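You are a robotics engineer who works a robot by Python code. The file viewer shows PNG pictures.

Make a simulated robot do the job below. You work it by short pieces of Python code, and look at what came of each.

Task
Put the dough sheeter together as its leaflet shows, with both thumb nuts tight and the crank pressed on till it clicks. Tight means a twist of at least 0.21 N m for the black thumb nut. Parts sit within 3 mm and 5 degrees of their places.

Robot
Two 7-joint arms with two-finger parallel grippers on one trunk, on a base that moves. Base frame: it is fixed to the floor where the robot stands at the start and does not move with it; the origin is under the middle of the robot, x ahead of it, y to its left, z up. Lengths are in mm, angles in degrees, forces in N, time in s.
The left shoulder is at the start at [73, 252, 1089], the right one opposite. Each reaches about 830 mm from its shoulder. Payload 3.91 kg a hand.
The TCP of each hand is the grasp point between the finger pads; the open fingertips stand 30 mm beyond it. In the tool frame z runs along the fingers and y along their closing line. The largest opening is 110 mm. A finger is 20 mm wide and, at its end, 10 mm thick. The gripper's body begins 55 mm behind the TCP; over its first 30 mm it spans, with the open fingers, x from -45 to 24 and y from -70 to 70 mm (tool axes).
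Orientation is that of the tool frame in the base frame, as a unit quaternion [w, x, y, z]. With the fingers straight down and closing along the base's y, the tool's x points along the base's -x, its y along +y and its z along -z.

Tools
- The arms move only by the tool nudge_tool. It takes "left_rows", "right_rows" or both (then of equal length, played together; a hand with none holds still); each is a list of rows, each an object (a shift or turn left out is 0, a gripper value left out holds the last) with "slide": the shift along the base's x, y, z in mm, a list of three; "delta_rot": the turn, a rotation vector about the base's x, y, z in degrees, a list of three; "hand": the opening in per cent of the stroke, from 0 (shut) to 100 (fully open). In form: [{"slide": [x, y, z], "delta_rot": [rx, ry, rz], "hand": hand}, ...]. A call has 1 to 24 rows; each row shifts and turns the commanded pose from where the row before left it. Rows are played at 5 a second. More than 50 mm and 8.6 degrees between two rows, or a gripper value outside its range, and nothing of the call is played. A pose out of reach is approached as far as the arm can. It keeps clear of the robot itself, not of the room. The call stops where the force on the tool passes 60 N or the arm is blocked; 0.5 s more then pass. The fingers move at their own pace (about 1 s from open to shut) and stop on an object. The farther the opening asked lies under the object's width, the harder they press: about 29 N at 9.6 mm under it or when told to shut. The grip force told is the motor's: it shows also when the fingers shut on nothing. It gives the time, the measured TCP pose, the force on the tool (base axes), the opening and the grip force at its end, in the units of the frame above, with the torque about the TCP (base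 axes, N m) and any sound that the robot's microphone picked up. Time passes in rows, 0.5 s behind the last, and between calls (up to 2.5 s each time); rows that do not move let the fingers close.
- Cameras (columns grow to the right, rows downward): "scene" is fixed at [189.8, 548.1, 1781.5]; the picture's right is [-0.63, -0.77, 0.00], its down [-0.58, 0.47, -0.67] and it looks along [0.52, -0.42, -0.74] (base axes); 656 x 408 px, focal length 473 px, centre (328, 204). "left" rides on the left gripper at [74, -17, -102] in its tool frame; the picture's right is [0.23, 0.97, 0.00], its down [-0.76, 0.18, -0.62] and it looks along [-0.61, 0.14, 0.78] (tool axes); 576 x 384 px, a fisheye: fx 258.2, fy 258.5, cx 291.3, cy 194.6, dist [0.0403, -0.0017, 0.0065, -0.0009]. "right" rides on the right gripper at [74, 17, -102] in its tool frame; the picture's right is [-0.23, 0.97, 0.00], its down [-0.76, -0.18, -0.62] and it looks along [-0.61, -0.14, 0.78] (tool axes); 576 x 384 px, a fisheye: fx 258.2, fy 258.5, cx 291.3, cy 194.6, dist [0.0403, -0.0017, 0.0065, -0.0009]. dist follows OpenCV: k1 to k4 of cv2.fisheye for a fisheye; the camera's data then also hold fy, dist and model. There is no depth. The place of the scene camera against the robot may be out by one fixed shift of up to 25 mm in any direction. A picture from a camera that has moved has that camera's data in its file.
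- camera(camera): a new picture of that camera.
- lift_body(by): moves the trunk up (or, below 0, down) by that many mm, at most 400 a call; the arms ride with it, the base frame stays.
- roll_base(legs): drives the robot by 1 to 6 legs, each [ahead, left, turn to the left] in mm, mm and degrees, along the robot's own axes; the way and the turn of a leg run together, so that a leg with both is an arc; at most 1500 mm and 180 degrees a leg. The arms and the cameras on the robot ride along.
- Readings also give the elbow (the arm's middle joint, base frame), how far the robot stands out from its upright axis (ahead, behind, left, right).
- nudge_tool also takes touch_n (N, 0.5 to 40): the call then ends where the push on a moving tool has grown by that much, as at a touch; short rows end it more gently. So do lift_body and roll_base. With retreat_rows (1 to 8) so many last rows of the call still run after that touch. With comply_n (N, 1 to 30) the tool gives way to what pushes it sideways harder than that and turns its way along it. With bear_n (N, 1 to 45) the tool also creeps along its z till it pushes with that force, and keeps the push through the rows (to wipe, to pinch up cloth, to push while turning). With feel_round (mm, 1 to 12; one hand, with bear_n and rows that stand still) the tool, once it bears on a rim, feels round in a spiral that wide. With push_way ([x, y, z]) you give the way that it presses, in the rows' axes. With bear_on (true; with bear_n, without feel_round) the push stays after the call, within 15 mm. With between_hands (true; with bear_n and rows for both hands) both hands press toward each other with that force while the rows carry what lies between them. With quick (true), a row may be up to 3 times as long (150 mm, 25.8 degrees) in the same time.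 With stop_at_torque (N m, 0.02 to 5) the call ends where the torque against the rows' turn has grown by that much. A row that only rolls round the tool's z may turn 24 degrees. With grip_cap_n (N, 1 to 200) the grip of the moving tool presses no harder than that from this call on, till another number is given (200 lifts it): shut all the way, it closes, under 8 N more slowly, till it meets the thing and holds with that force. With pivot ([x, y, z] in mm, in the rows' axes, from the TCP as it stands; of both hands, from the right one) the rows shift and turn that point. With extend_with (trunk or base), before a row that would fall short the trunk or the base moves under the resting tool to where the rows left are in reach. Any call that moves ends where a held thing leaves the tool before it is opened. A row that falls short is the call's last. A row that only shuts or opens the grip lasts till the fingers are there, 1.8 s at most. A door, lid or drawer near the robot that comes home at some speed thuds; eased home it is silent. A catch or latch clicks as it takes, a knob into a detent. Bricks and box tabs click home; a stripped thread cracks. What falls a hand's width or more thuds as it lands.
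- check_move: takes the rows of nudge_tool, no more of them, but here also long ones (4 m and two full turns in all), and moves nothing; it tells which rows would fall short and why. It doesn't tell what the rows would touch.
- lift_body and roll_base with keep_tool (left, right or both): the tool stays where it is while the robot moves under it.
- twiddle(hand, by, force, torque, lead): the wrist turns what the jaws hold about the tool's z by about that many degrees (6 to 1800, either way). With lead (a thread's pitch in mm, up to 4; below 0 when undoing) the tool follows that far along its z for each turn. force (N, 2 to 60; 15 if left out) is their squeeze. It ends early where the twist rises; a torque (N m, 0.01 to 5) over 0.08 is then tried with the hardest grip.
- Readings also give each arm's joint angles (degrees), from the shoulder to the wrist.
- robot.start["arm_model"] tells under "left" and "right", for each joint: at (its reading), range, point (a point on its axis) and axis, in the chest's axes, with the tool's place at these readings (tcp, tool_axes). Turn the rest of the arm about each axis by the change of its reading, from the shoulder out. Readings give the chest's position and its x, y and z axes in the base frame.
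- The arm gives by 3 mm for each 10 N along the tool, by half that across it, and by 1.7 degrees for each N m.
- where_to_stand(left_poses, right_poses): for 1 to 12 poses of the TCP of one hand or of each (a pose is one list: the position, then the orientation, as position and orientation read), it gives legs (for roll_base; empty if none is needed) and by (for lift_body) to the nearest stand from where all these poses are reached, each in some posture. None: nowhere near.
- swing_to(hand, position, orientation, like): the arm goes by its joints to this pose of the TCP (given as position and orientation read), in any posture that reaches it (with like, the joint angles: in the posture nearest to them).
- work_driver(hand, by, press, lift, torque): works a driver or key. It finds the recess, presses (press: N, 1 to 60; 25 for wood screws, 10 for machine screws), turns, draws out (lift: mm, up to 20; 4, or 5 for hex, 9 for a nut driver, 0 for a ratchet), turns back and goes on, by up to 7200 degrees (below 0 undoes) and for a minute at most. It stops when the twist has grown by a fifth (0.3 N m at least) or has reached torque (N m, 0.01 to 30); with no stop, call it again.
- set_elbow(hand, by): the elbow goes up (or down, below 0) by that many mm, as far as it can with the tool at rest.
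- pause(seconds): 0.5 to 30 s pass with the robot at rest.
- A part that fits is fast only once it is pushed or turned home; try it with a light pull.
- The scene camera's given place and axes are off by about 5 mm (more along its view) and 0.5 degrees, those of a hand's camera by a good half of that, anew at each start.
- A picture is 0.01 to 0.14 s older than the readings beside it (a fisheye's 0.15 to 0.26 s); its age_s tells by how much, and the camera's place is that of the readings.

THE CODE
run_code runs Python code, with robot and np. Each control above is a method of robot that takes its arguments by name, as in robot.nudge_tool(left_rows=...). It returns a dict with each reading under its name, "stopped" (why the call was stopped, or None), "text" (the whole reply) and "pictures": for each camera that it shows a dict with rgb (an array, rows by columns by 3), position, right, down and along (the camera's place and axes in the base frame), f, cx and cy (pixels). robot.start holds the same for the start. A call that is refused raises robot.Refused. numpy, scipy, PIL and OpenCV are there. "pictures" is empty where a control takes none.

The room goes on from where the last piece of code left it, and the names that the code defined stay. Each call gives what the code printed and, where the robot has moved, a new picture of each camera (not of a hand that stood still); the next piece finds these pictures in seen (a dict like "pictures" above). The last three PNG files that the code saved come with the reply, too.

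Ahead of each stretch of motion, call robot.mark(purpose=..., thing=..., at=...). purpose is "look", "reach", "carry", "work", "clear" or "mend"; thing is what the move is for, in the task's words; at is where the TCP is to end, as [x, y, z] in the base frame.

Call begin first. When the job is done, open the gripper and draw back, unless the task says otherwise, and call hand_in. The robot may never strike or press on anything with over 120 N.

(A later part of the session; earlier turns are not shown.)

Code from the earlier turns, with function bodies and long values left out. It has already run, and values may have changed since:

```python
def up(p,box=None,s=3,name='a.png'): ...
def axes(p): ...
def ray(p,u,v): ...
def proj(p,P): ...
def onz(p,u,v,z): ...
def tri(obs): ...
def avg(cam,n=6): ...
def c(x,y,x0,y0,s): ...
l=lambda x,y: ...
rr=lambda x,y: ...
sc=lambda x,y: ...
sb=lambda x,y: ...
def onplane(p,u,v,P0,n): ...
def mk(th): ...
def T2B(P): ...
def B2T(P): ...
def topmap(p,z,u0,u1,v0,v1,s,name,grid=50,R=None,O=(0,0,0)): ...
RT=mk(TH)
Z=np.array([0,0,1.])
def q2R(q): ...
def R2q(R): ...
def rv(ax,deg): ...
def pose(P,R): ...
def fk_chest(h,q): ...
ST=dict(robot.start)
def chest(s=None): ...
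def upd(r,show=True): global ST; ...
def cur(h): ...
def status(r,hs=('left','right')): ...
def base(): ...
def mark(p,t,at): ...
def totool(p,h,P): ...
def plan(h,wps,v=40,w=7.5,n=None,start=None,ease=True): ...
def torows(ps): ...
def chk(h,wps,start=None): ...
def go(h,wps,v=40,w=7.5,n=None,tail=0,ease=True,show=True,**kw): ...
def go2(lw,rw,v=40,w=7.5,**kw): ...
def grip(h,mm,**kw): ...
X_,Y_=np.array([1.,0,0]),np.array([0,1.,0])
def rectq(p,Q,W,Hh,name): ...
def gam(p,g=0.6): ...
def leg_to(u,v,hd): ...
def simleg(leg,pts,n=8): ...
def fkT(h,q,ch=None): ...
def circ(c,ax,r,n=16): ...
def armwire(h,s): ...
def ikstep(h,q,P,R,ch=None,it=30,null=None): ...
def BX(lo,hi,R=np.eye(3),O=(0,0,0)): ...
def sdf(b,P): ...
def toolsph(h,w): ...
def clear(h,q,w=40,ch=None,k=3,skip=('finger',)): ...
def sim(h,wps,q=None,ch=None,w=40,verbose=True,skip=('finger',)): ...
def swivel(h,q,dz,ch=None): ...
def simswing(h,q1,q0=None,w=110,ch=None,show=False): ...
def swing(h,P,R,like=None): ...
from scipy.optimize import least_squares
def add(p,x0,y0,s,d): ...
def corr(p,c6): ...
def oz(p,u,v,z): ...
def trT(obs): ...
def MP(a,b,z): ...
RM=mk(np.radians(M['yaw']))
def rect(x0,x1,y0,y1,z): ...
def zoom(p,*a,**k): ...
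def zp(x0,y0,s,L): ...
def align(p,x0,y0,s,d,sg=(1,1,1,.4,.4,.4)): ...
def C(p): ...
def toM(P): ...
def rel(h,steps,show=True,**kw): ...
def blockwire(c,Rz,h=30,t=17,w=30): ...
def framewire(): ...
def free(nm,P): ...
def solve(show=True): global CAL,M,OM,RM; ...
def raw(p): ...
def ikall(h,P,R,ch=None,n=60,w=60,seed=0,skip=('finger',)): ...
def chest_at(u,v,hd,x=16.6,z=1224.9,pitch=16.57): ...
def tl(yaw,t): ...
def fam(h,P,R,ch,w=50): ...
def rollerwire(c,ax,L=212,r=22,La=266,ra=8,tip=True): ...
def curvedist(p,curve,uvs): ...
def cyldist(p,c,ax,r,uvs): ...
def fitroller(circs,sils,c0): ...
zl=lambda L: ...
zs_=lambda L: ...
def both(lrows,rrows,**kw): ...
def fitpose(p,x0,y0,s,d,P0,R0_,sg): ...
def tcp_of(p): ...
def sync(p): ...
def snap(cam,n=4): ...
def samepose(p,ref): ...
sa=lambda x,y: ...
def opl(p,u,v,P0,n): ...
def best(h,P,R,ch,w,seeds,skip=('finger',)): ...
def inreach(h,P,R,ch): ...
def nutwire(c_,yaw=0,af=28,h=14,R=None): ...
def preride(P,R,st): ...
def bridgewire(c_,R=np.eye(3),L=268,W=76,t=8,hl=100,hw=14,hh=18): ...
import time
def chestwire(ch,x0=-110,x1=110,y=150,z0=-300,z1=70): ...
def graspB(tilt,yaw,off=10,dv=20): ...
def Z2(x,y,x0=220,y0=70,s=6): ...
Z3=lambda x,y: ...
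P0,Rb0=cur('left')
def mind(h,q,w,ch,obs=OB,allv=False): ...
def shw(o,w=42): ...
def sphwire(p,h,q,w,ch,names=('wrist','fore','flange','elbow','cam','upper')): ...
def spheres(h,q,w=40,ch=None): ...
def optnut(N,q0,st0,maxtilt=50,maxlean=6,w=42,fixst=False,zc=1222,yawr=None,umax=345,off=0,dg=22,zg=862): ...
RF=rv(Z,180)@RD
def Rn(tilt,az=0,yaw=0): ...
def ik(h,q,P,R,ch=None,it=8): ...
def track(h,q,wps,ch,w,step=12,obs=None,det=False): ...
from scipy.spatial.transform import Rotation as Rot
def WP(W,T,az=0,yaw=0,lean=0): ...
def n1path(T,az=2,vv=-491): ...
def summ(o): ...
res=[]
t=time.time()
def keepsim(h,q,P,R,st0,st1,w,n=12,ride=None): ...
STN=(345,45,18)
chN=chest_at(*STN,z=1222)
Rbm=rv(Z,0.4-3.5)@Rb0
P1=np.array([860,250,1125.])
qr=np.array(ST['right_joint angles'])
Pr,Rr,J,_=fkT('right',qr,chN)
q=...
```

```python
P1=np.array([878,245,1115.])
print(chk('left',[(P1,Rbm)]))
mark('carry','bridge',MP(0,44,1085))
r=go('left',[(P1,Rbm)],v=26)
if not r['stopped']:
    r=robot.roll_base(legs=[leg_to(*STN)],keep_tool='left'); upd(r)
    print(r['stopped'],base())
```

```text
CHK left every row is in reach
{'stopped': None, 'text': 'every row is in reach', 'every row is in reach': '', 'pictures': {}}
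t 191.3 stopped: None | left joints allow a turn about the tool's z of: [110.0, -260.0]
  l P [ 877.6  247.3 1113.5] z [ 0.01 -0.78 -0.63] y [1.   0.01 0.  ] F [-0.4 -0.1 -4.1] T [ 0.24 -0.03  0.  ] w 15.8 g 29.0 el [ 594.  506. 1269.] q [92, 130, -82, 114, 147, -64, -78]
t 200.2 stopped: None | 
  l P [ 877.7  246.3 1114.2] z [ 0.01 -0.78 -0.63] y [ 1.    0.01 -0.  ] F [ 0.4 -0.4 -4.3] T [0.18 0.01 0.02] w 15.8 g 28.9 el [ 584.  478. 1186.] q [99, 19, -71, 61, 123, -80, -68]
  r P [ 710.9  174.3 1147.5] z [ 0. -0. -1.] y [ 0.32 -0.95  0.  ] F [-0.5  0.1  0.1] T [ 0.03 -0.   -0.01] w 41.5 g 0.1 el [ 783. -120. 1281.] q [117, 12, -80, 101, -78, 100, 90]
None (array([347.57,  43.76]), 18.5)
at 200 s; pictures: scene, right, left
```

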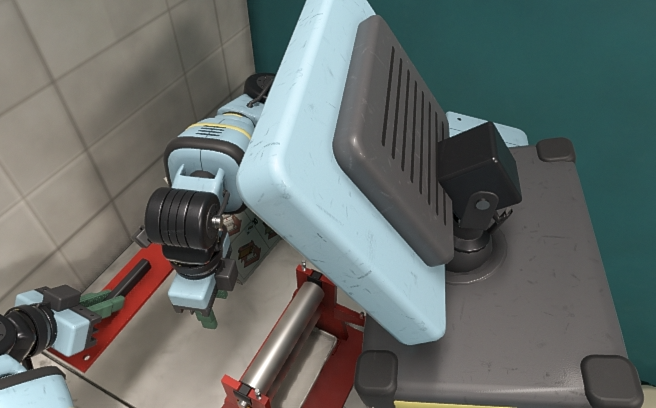

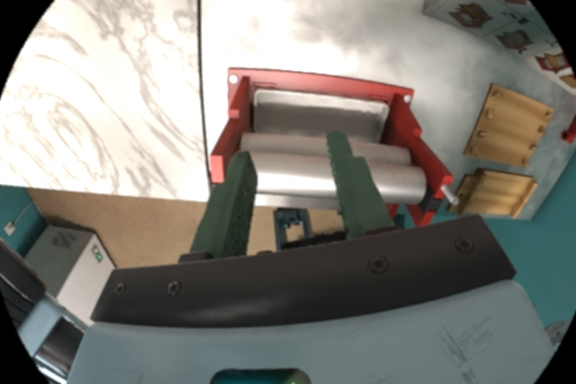

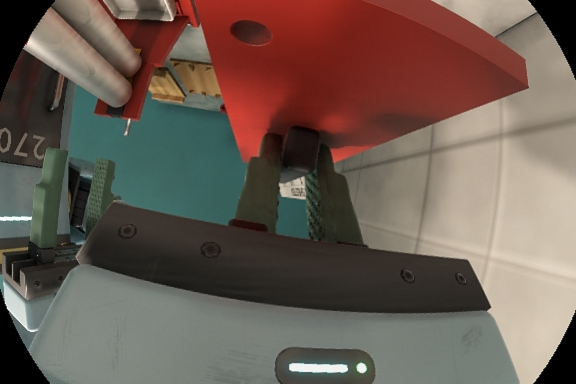

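```python
pR3=snap('right',4); pL6=snap('left',3)
wl=[(np.array([712,200,1128.]),Rbm)]; wr=[(np.array([700,-140,1140.]),RF)]
sim('left',wl,w=16); sim('right',wr,w=42)
mark('carry','bridge',MP(0,44,1085))
r=both(torows(plan('left',wl,n=13)),torows(plan('right',wr,n=13)))
pL7=snap('left',5); pR4=snap('right',5)
zoom(pL7,(0,0,576,384),2,'a.png',g=0.7,step=50,pts=framewire())
zoom(pR4,(0,0,576,384),2,'b.png',g=0.8,step=50,pts=framewire())
```

```text
l [712.0, 200.0, 1128.0] q [97, 40, -72, 111, 119, -64, -42] err 0.2 el [501.0, 562.0, 1176.0] path (89, 'body', 'studL') end [(89, 'body', 'studL'), (97, 'body', 'cheekL')]
r [700.0, -140.0, 1140.0] q [115, 72, -72, 141, -67, 104, 91] err 0.2 el [675.0, -436.0, 1245.0] path (62, 'elbow', 'side') end [(62, 'elbow', 'side'), (148, 'body', 'studR')]
t 203.3 stopped: None | left joints allow a turn about the tool's z of: [140.0, -250.0] / right joints allow a turn about the tool's z of: [80.0, -260.0]
  l P [ 712.5  199.6 1126.5] z [ 0.   -0.78 -0.63] y [ 1.  0. -0.] F [-0.2  0.4 -3.8] T [ 0.22 -0.01  0.  ] w 15.8 g 28.7 el [ 504.  561. 1174.] q [96, 39, -72, 110, 119, -64, -42]
  r P [ 700.2 -139.1 1139.3] z [-0.01  0.01 -1.  ] y [-0.   -1.   -0.01] F [ 0.1 -0.   0.5] T [-0.   -0.03  0.03] w 41.5 g 0.1 el [ 676. -436. 1242.] q [114, 72, -71, 142, -67, 104, 91]
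at 203 s; pictures: scene, right, left, a.png, b.png
```

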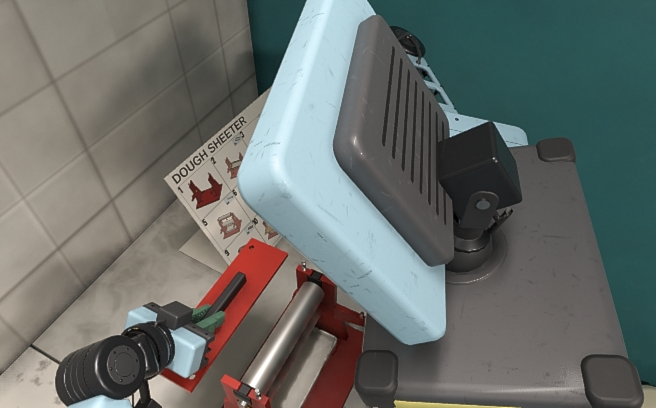

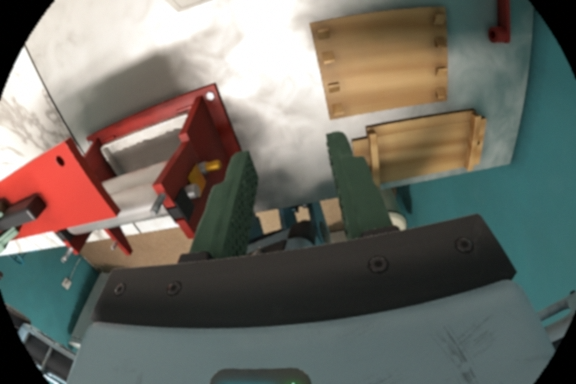

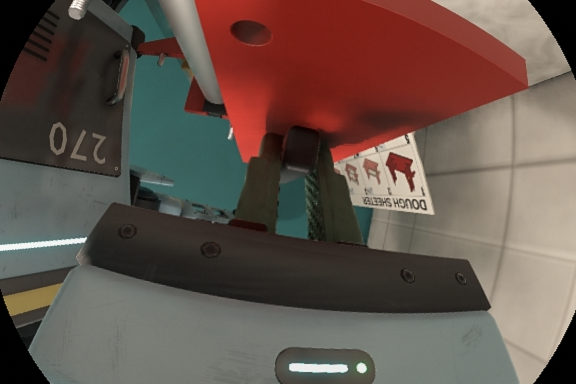

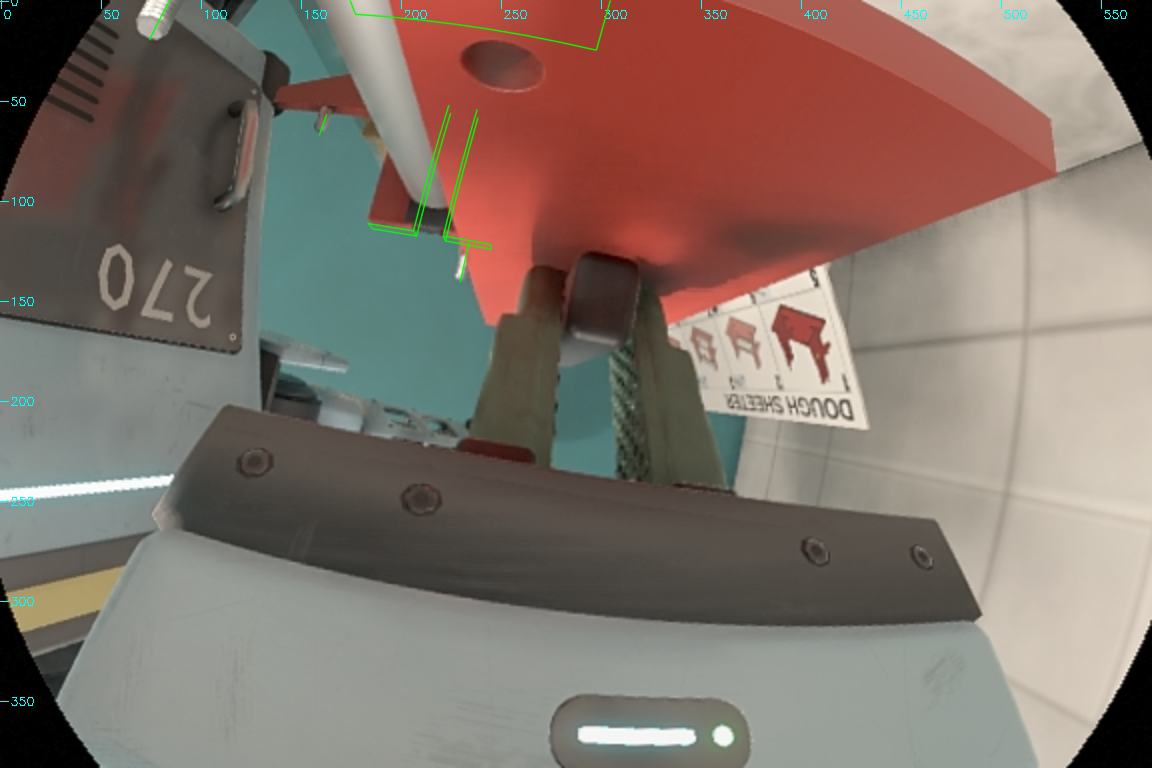

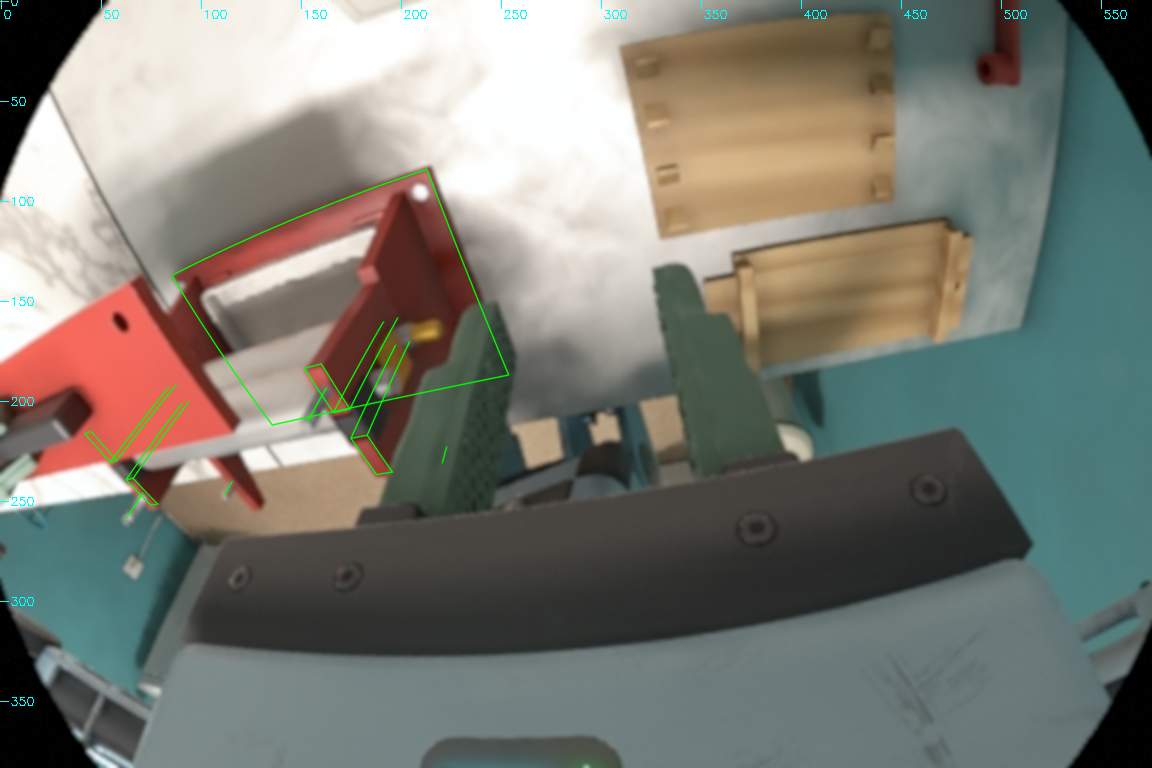

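```python
zoom(pL7,(50,0,350,180),4,'a.png',g=0.7,step=20)
zoom(pL7,(300,0,560,180),4,'b.png',g=0.7,step=20)
zoom(pR4,(0,120,200,280),6,'c.png',g=1,step=20)
```

```text
at 203 s; pictures: a.png, b.png, c.png
```

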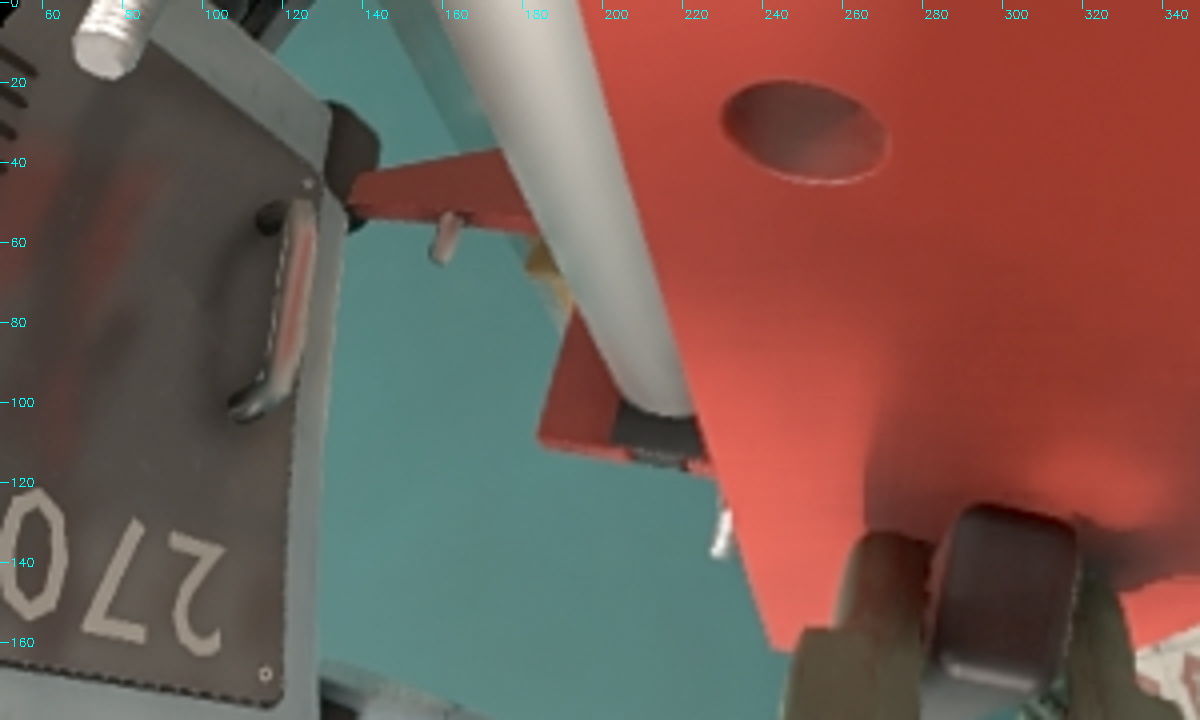

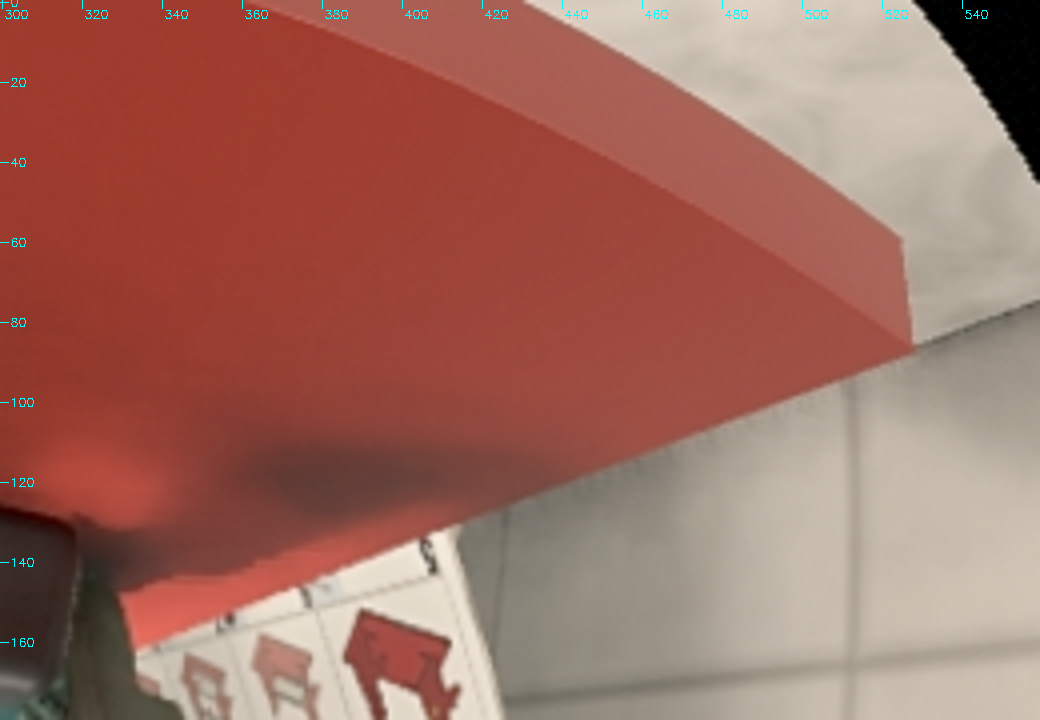

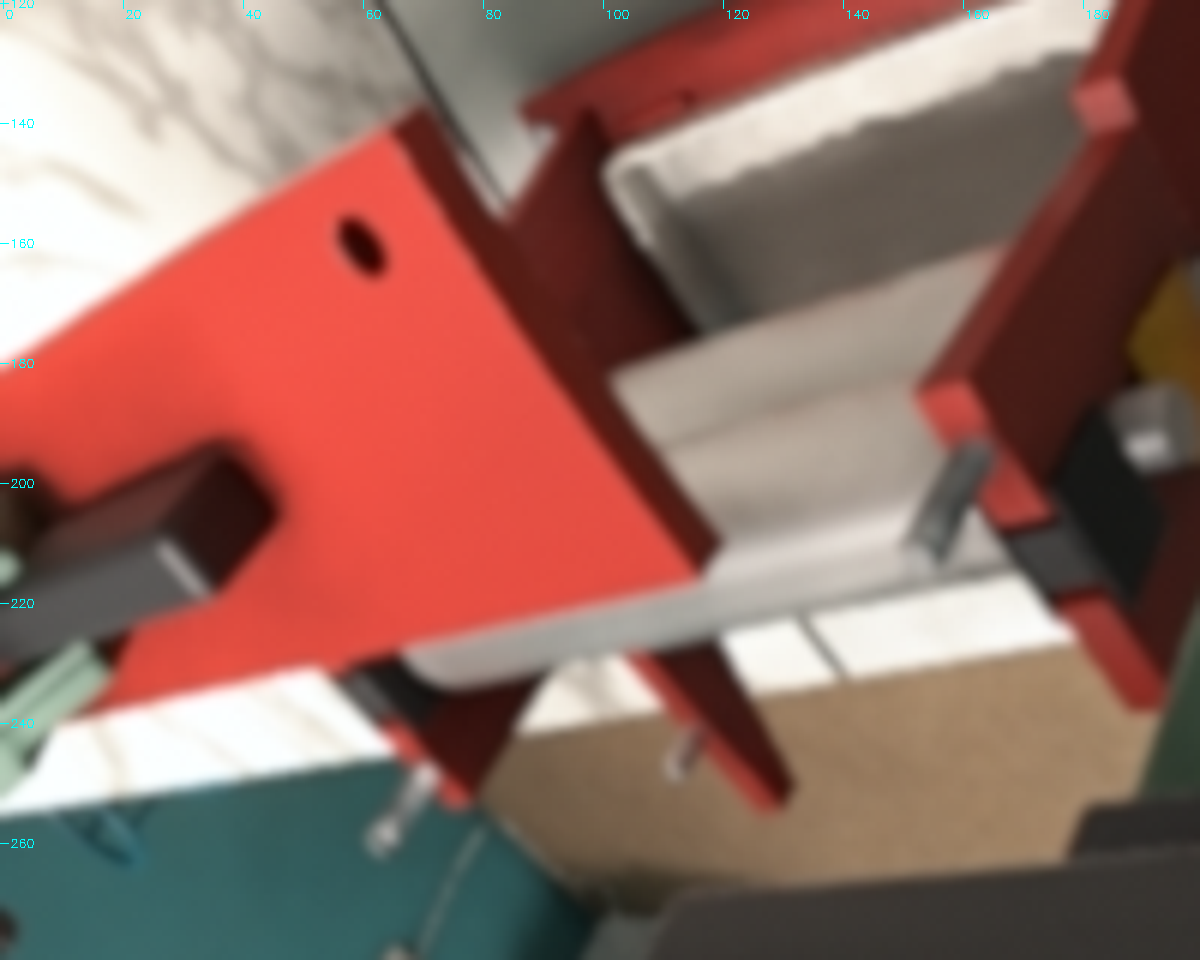

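```python
def camT(p):
    c=C(p); return B2T(np.array(c['position'])),RT.T@np.array([c['right'],c['down'],c['along']]).T,c
def prj(cam,P,d=np.zeros(6)):
    O,A,c=cam
    A2=Rot.from_rotvec(np.radians(d[3:])).as_matrix()@A
    X=(np.atleast_2d(P)-O-d[:3])@A2
    if c.get('dist') is None: return np.c_[c['cx']+c['f']*X[:,0]/X[:,2],c['cy']+c['f']*X[:,1]/X[:,2]]
    r_=np.hypot(X[:,0],X[:,1]); th=np.arctan2(r_,X[:,2]); k=c['dist']
    td=th*(1+k[0]*th**2+k[1]*th**4+k[2]*th**6+k[3]*th**8)
    return np.c_[c['cx']+c['f']*td*X[:,0]/r_,c['cy']+c['fy']*td*X[:,1]/r_]
cl,cr=camT(pL7),camT(pR4)
print(prj(cl,oz(pL7,100,50,1000)),prj(cr,oz(pR4,100,50,1000)))
za=lambda x,y:np.array(zp(50,0,4,[(x,y)])[0]); zb=lambda x,y:np.array(zp(300,0,4,[(x,y)])[0]); zc_=lambda x,y:np.array(zp(0,120,6,[(x,y)])[0])
def linedist(cam,d,A,B,px):
    Q=prj(cam,np.array([A+(B-A)*t for t in np.linspace(0,1,200)]),d)
    i=min(np.argmin(np.linalg.norm(Q-px,axis=1)),198); t=Q[i+1]-Q[i]; t/=np.linalg.norm(t); e=px-Q[i]; return t[0]*e[1]-t[1]*e[0]
def resB(x,det=False):
    c_=x[:3]; Rb=Rot.from_rotvec(np.radians(x[3:6])).as_matrix(); dl=x[6:12]; dr=x[12:18]; L,W=x[18]/2,x[19]/2
    B=lambda a,b,z=0: c_+Rb@np.array([a,b,z])
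    e=[]
    for P,px in [(B(-25.8,117),za(806,131)),(B(-W,-L),za(771,648)),(B(W,L),zb(914,351)),(B(W,L,-8),zb(903,239)),(MP(-25.8,117,1073.6),za(102,55)),(MP(25.8,-117,1073.6),za(718,555)),(MP(-95.4,-117,988.5),za(439,259)),(MP(-40,-111.4,1047.7),za(537,436))]:
        e+=list((prj(cl,P,dl)[0]-px)/0.6)
    for A,B_,px in [(B(-W,L),B(-W,-L),za(577,2)),(B(-W,L),B(-W,-L),za(694,400)),(B(W,L),B(W,-L),zb(140,651)),(B(W,L),B(W,-L),zb(455,526)),(B(-W,L),B(W,L),zb(258,2)),(B(-W,L,-8),B(W,L,-8),zb(529,2))]:
        e.append(linedist(cl,dl,A,B_,px)/0.6)
    for P,px in [(B(25.8,-117),zc_(362,246)),(B(W,-L),zc_(389,130)),(B(-W,-L),zc_(701,578)),(B(W,-L,-8),zc_(423,104)),(B(-W,-L,-8),zc_(724,543)),(MP(25.8,-117,1073.6),zc_(924,555)),(MP(25.8,-117,1047.7),zc_(977,458)),(MP(-25.8,117,1073.6),zc_(381,839)),(MP(-95.4,117,988.5),zc_(677,768)),(MP(40,-111.4,1047.7),zc_(916,393)),(MP(40,-122.5,1047.7),zc_(968,380)),(MP(-40,-111.4,1047.7),zc_(1130,712))]:
        e+=list((prj(cr,P,dr)[0]-px)/0.7)
    if det: print(np.round(e,1))
    return np.r_[e,dl[:3]/2,dl[3:]/0.4,dr[:3]/2,dr[3:]/0.4,(x[18]-268)/3,(x[19]-76)/2]
s_=least_squares(resB,np.r_[712,156,1098,0,0,0,np.zeros(12),268,76]); resB(s_.x,True)
print(s_.x.round(2)); xB=s_.x.copy()
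print(cur('left'))
```

```text
[[100.    49.96]] [[100.  50.]]
[ 0.3 -0.2  0.9  0.1  0.5  0.  -0.5  0.1  0.   0.2  0.2 -0.4 -0.1  0.1 -0.6  0.  -0.2 -0.4 -0.   0.1  0.2 -0.3  0.5  0.7 -0.3  0.5 -0.5  0.1  0.7
 -0.6 -0.1 -0.5 -0.2  0.1  1.  -1.4 -0.2  0.2 -0.3  0.2 -0.3  0.3 -0.7  0.2  0.4  0.1]
[ 714.02  154.39 1100.27   -0.28    0.05    0.23    0.34   -0.35    2.02   -0.1     0.27    0.15    0.54    0.01   -1.5     0.11   -0.17   -0.05
  271.49   76.02]
(array([ 713.51,  199.51, 1126.21]), array([[-0.  ,  1.  , -0.  ],
       [ 0.63,  0.  , -0.78],
       [-0.78, -0.  , -0.63]]))
at 203 s; pictures: none, as the robot has not moved
```

```python
P0,R0=cur('left'); cB=xB[:3]; RB=Rot.from_rotvec(np.radians(xB[3:6])).as_matrix()
dR=RM@RB.T
tgt=MP(0,0,1085.5)
P1=tgt+dR@(P0-cB); R1=dR@R0
mark('carry','bridge',P1-[0,0,30])
r=go('left',[(P1+[12,4,6],R1),(P1,R1)],v=18)
pL8=snap('left',5); pR5=snap('right',5)
zoom(pL8,(130,0,430,180),4,'a.png',g=0.7,step=20)
zoom(pR5,(20,150,220,310),6,'c.png',g=1,step=20)
```

```text
t 205.0 stopped: None | left joints allow a turn about the tool's z of: [150.0, -240.0]
  l P [ 625.9  165.4 1111.9] z [ 0.   -0.77 -0.63] y [ 1.    0.01 -0.  ] F [-0.4  0.2 -4.9] T [ 0.19  0.01 -0.01] w 15.8 g 29.0 el [ 478.  577. 1175.] q [96, 44, -74, 131, 110, -55, -28]
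at 205 s; pictures: scene, left, a.png, c.png
```

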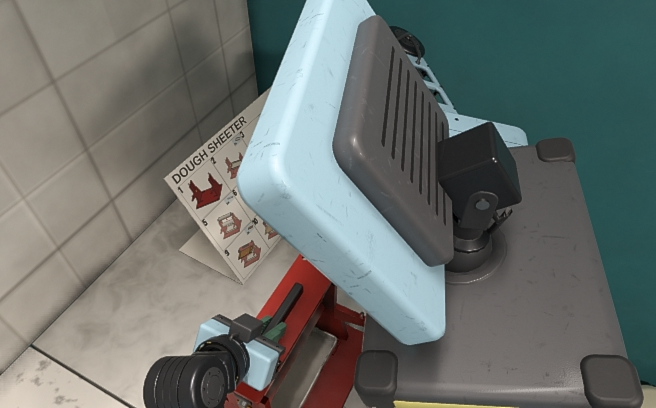

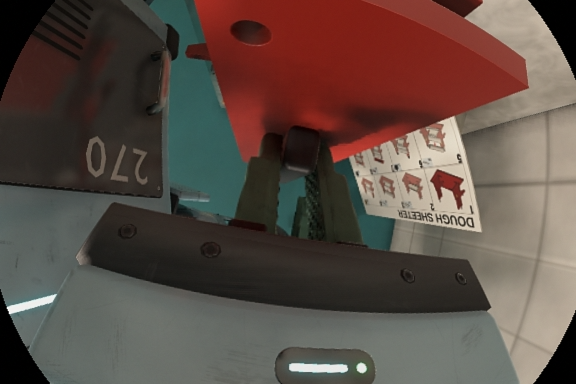

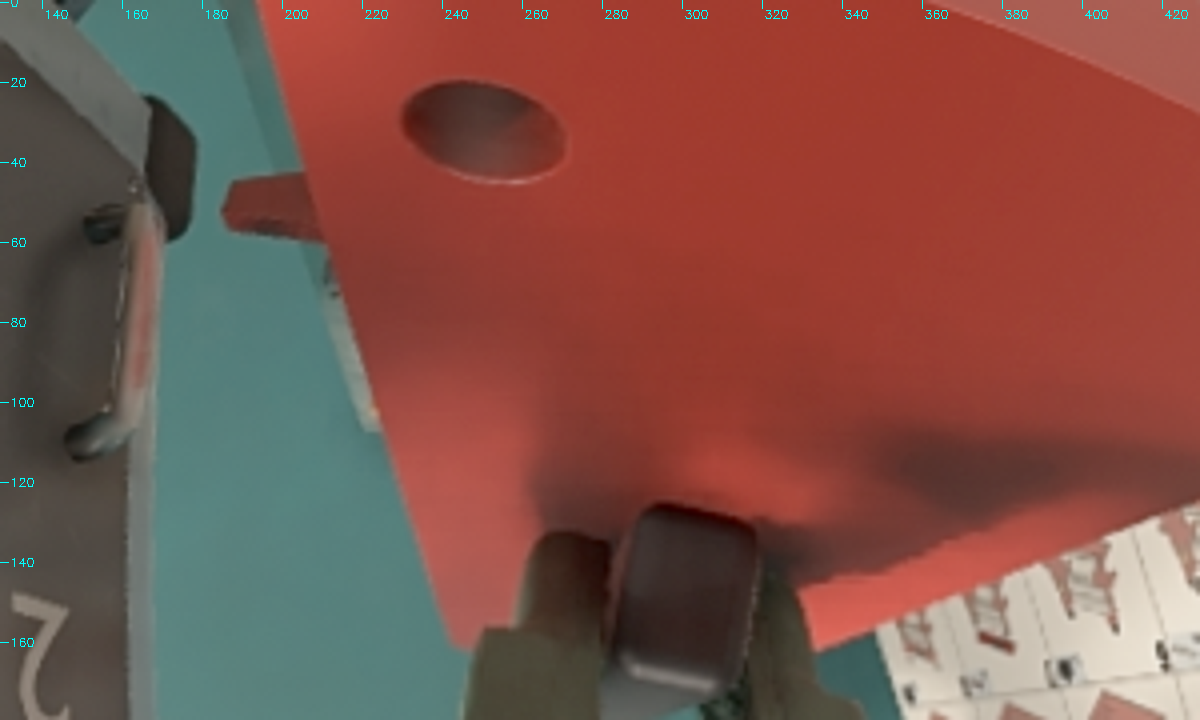

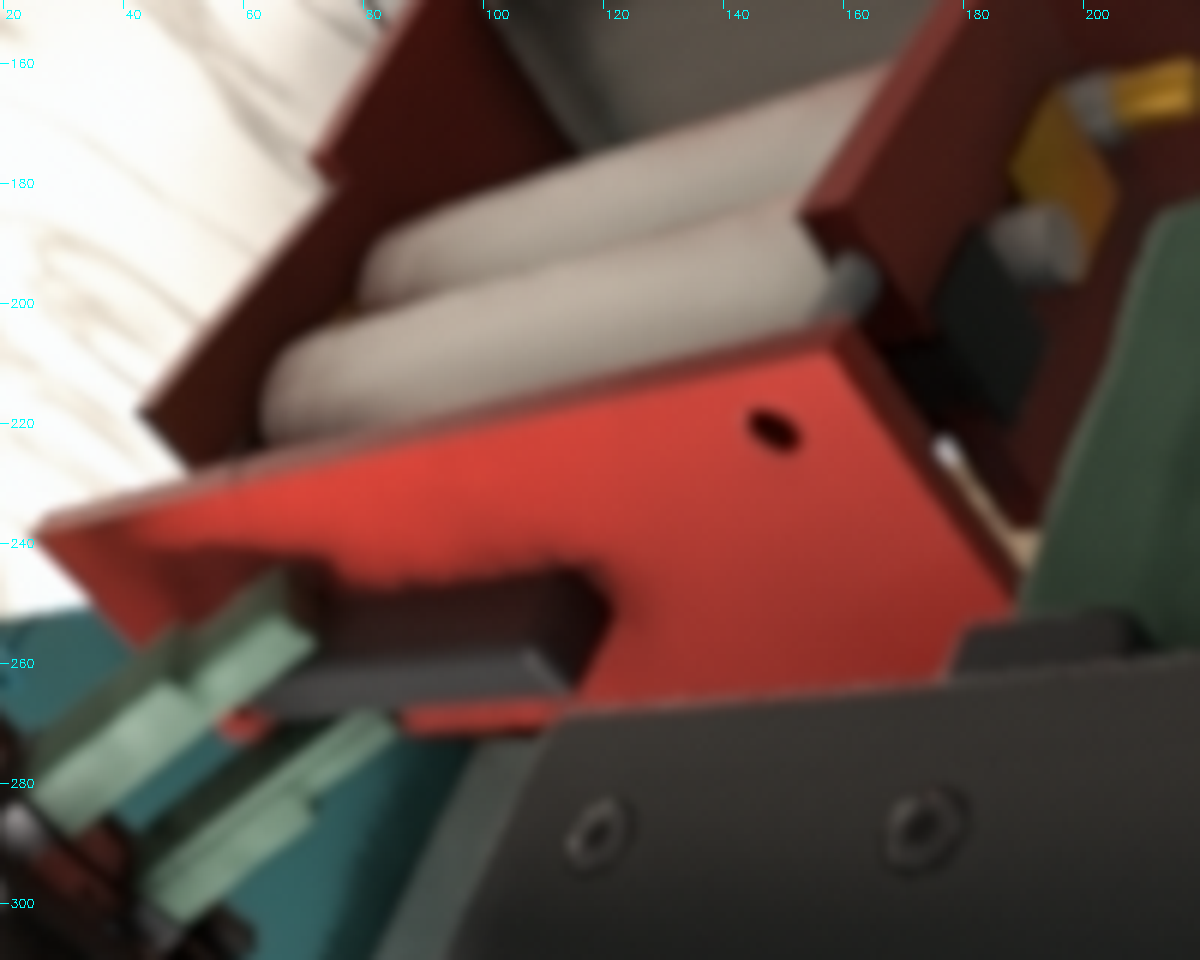

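```python
zc2=lambda x,y:np.array(zp(20,150,6,[(x,y)])[0])
dr=xB[12:18]; L,W=xB[18]/2,38
def hit(cam,d,px,z):
    s=least_squares(lambda x:prj(cam,np.array([x[0],x[1],z]),d)[0]-px,[640,50]); return s.x
for z in (1084.5,1085.5,1086.5):
    print(z,[(hit(cr,dr,px,z)-MP(a,b,z)[:2]).round(1) for (a,b),px in [((25.8,-117),zc2(775,431)),((W,-L),zc2(828,347)),((W,L),zc2(30,538))]])
print(cur('left')[0]-P1, np.degrees(Rot.from_matrix(cur('left')[1]@R1.T).as_rotvec()))
zoom(pL8,(400,0,560,100),6,'a.png',g=0.7,step=20,pts=framewire())
```

```text
1084.5 [array([-1.4,  1.4]), array([-0.3,  0.1]), array([-3.6,  9.1])]
1085.5 [array([-0.7,  0.4]), array([ 0.4, -0.8]), array([-2.9,  6.3])]
1086.5 [array([ 0.1, -0.7]), array([ 1.1, -1.8]), array([-2.2,  3.5])]
[-1.83 -0.76  1.09] [0.1  0.12 0.02]
at 205 s; pictures: a.png
```

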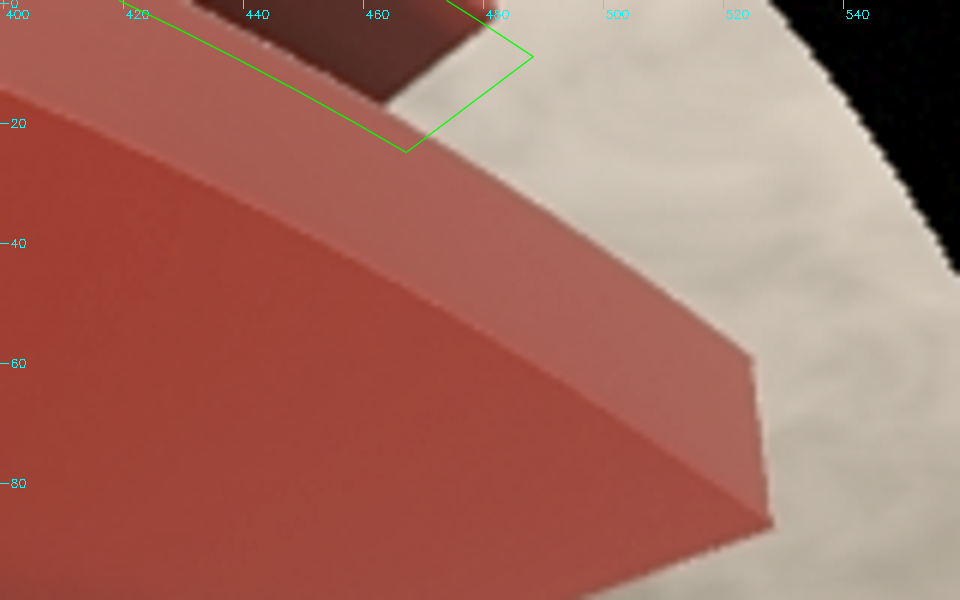

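```python
dl=xB[6:12]
# ray of the post corner in the bridge's frame (camera fixed to the bridge)
px=np.array(zp(400,0,6,[(492,24)])[0]); px2=np.array(zp(400,0,6,[(388,103)])[0])
for ztop in (1084.5,1085.5,1086.5,1087.5):
    dz=1047.7-ztop
    f=lambda x,p:prj(cl,cB+RB@np.array([x[0],x[1],dz]),dl)[0]-p
    print(ztop,least_squares(f,[40,122],args=(px,)).x.round(1),least_squares(f,[40,112],args=(px2,)).x.round(1))
print([toM(np.array(w)).round(1).tolist() if False else np.round([toM(x) for x in w],1).tolist() for w in framewire() if len(w)<8][:6])
```

```text
1084.5 [ 38.4 123.2] [ 38.3 114.4]
1085.5 [ 39.2 122.6] [ 39.  113.6]
1086.5 [ 40.  121.9] [ 39.8 112.9]
1087.5 [ 40.7 121.3] [ 40.5 112.1]
[[[-9.7, -111.3, 1047.7], [-40.0, -111.3, 1047.7], [-40.0, -122.4, 1047.7], [-9.7, -122.4, 1047.7], [-9.7, -111.3, 1047.7]], [[-9.7, -111.3, 1047.7], [-9.7, -111.3, 956.5]], [[-9.7, -122.4, 1047.7], [-9.7, -122.4, 956.5]], [[9.7, -111.3, 1047.7], [40.0, -111.3, 1047.7], [40.0, -122.4, 1047.7], [9.7, -122.4, 1047.7], [9.7, -111.3, 1047.7]], [[9.7, -111.3, 1047.7], [9.7, -111.3, 956.5]], [[9.7, -122.4, 1047.7], [9.7, -122.4, 956.5]]]
at 205 s; pictures: none, as the robot has not moved
```

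```python
mark('carry','bridge',cur('left')[0]-[0,0,30])
r=rel('left',[(0,0,-2.5)]*3+[(0,0,-4)]*5+[(0,0,-2)]*4,touch_n=6)
pL9=snap('left',4); pR6=snap('right',4)
zoom(pL9,(130,0,430,180),4,'a.png',g=0.7,step=20)
zoom(pR6,(20,130,220,290),6,'c.png',g=1,step=20)
```

```text
t 206.7 stopped: stopped in row 6 (left hand): the force on the tool changed by as much as was asked; the commanded pose now lies on the row's line, as far along as the tool got | left joints allow a turn about the tool's z of: [150.0, -240.0] / stopped in row 6 (left hand): the force on the tool changed by as much as was asked; the commanded pose now lies on the row's line, as far along as the tool got
  l P [ 625.5  166.5 1102. ] z [ 0.01 -0.78 -0.63] y [1.   0.01 0.  ] F [ 1.6 -0.6 -4. ] T [ 0.21 -0.06  0.02] w 15.8 g 29.2 el [ 475.  582. 1168.] q [94, 45, -75, 131, 109, -54, -29]
at 207 s; pictures: scene, left, a.png, c.png
```

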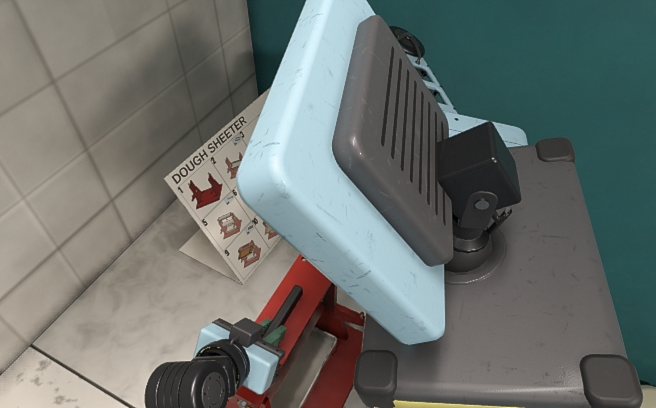

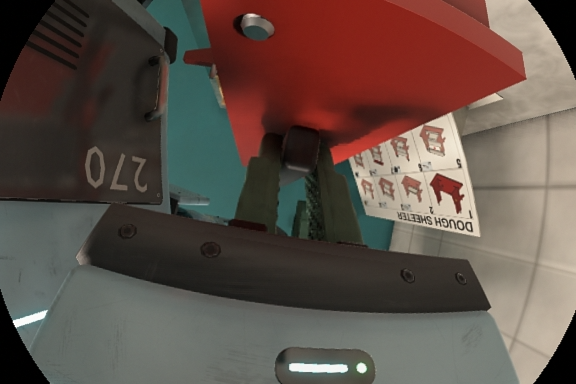

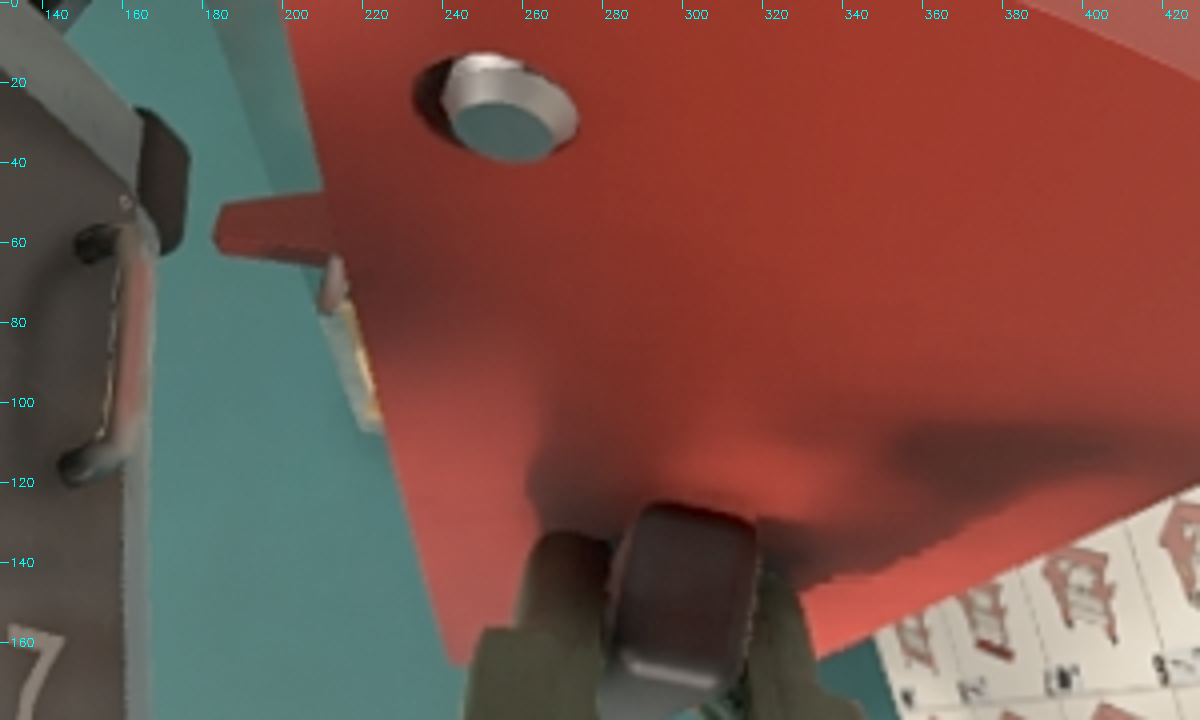

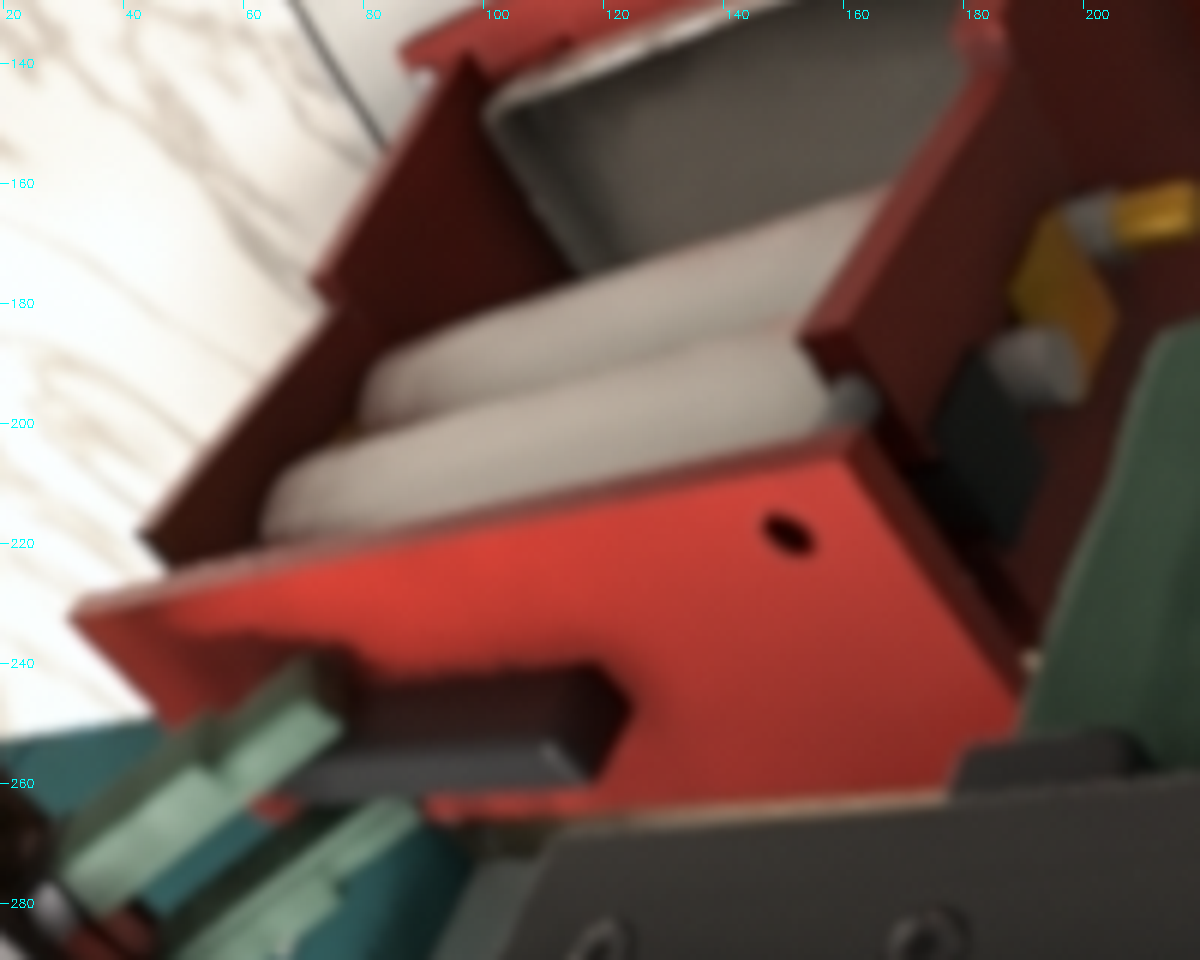

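```python
zc3=lambda x,y:np.array(zp(20,130,6,[(x,y)])[0])
for z in (1078,1079,1080,1081,1082):
    print(z,[(hit(cr,dr,px,z)-MP(a,b,z)[:2]).round(1) for (a,b),px in [((25.8,-117),zc3(789,534)),((W,-L),zc3(843,452))]])
zoom(pL9,(300,0,560,180),4,'b.png',g=0.7,step=20)
# overlay: stud picture and present picture
a=np.asarray(pR4['rgb']).astype(float); b=np.asarray(pR6['rgb']).astype(float)
mix=dict(pR4); mix['rgb']=(0.5*a+0.5*b).astype(np.uint8)
zoom(mix,(135,180,185,230),18,'a.png',step=5)
zoom(pR4,(135,180,185,230),18,'c.png',step=5)
print(prj(cr,[MP(25.8,-117,z) for z in (1047.7,1073.6,1080,1081.6)],dr))
```

```text
1078 [array([-3.7,  3.4]), array([-2.8,  2. ])]
1079 [array([-2.9,  2.3]), array([-2.1,  1. ])]
1080 [array([-2.2,  1.3]), array([-1.4,  0.1])]
1081 [array([-1.4,  0.2]), array([-0.7, -0.8])]
1082 [array([-0.6, -0.8]), array([ 0. , -1.7])]
[[163.01 194.87]
 [153.34 212.04]
 [150.8  216.67]
 [150.16 217.86]]
at 207 s; pictures: b.png, a.png, c.png
```

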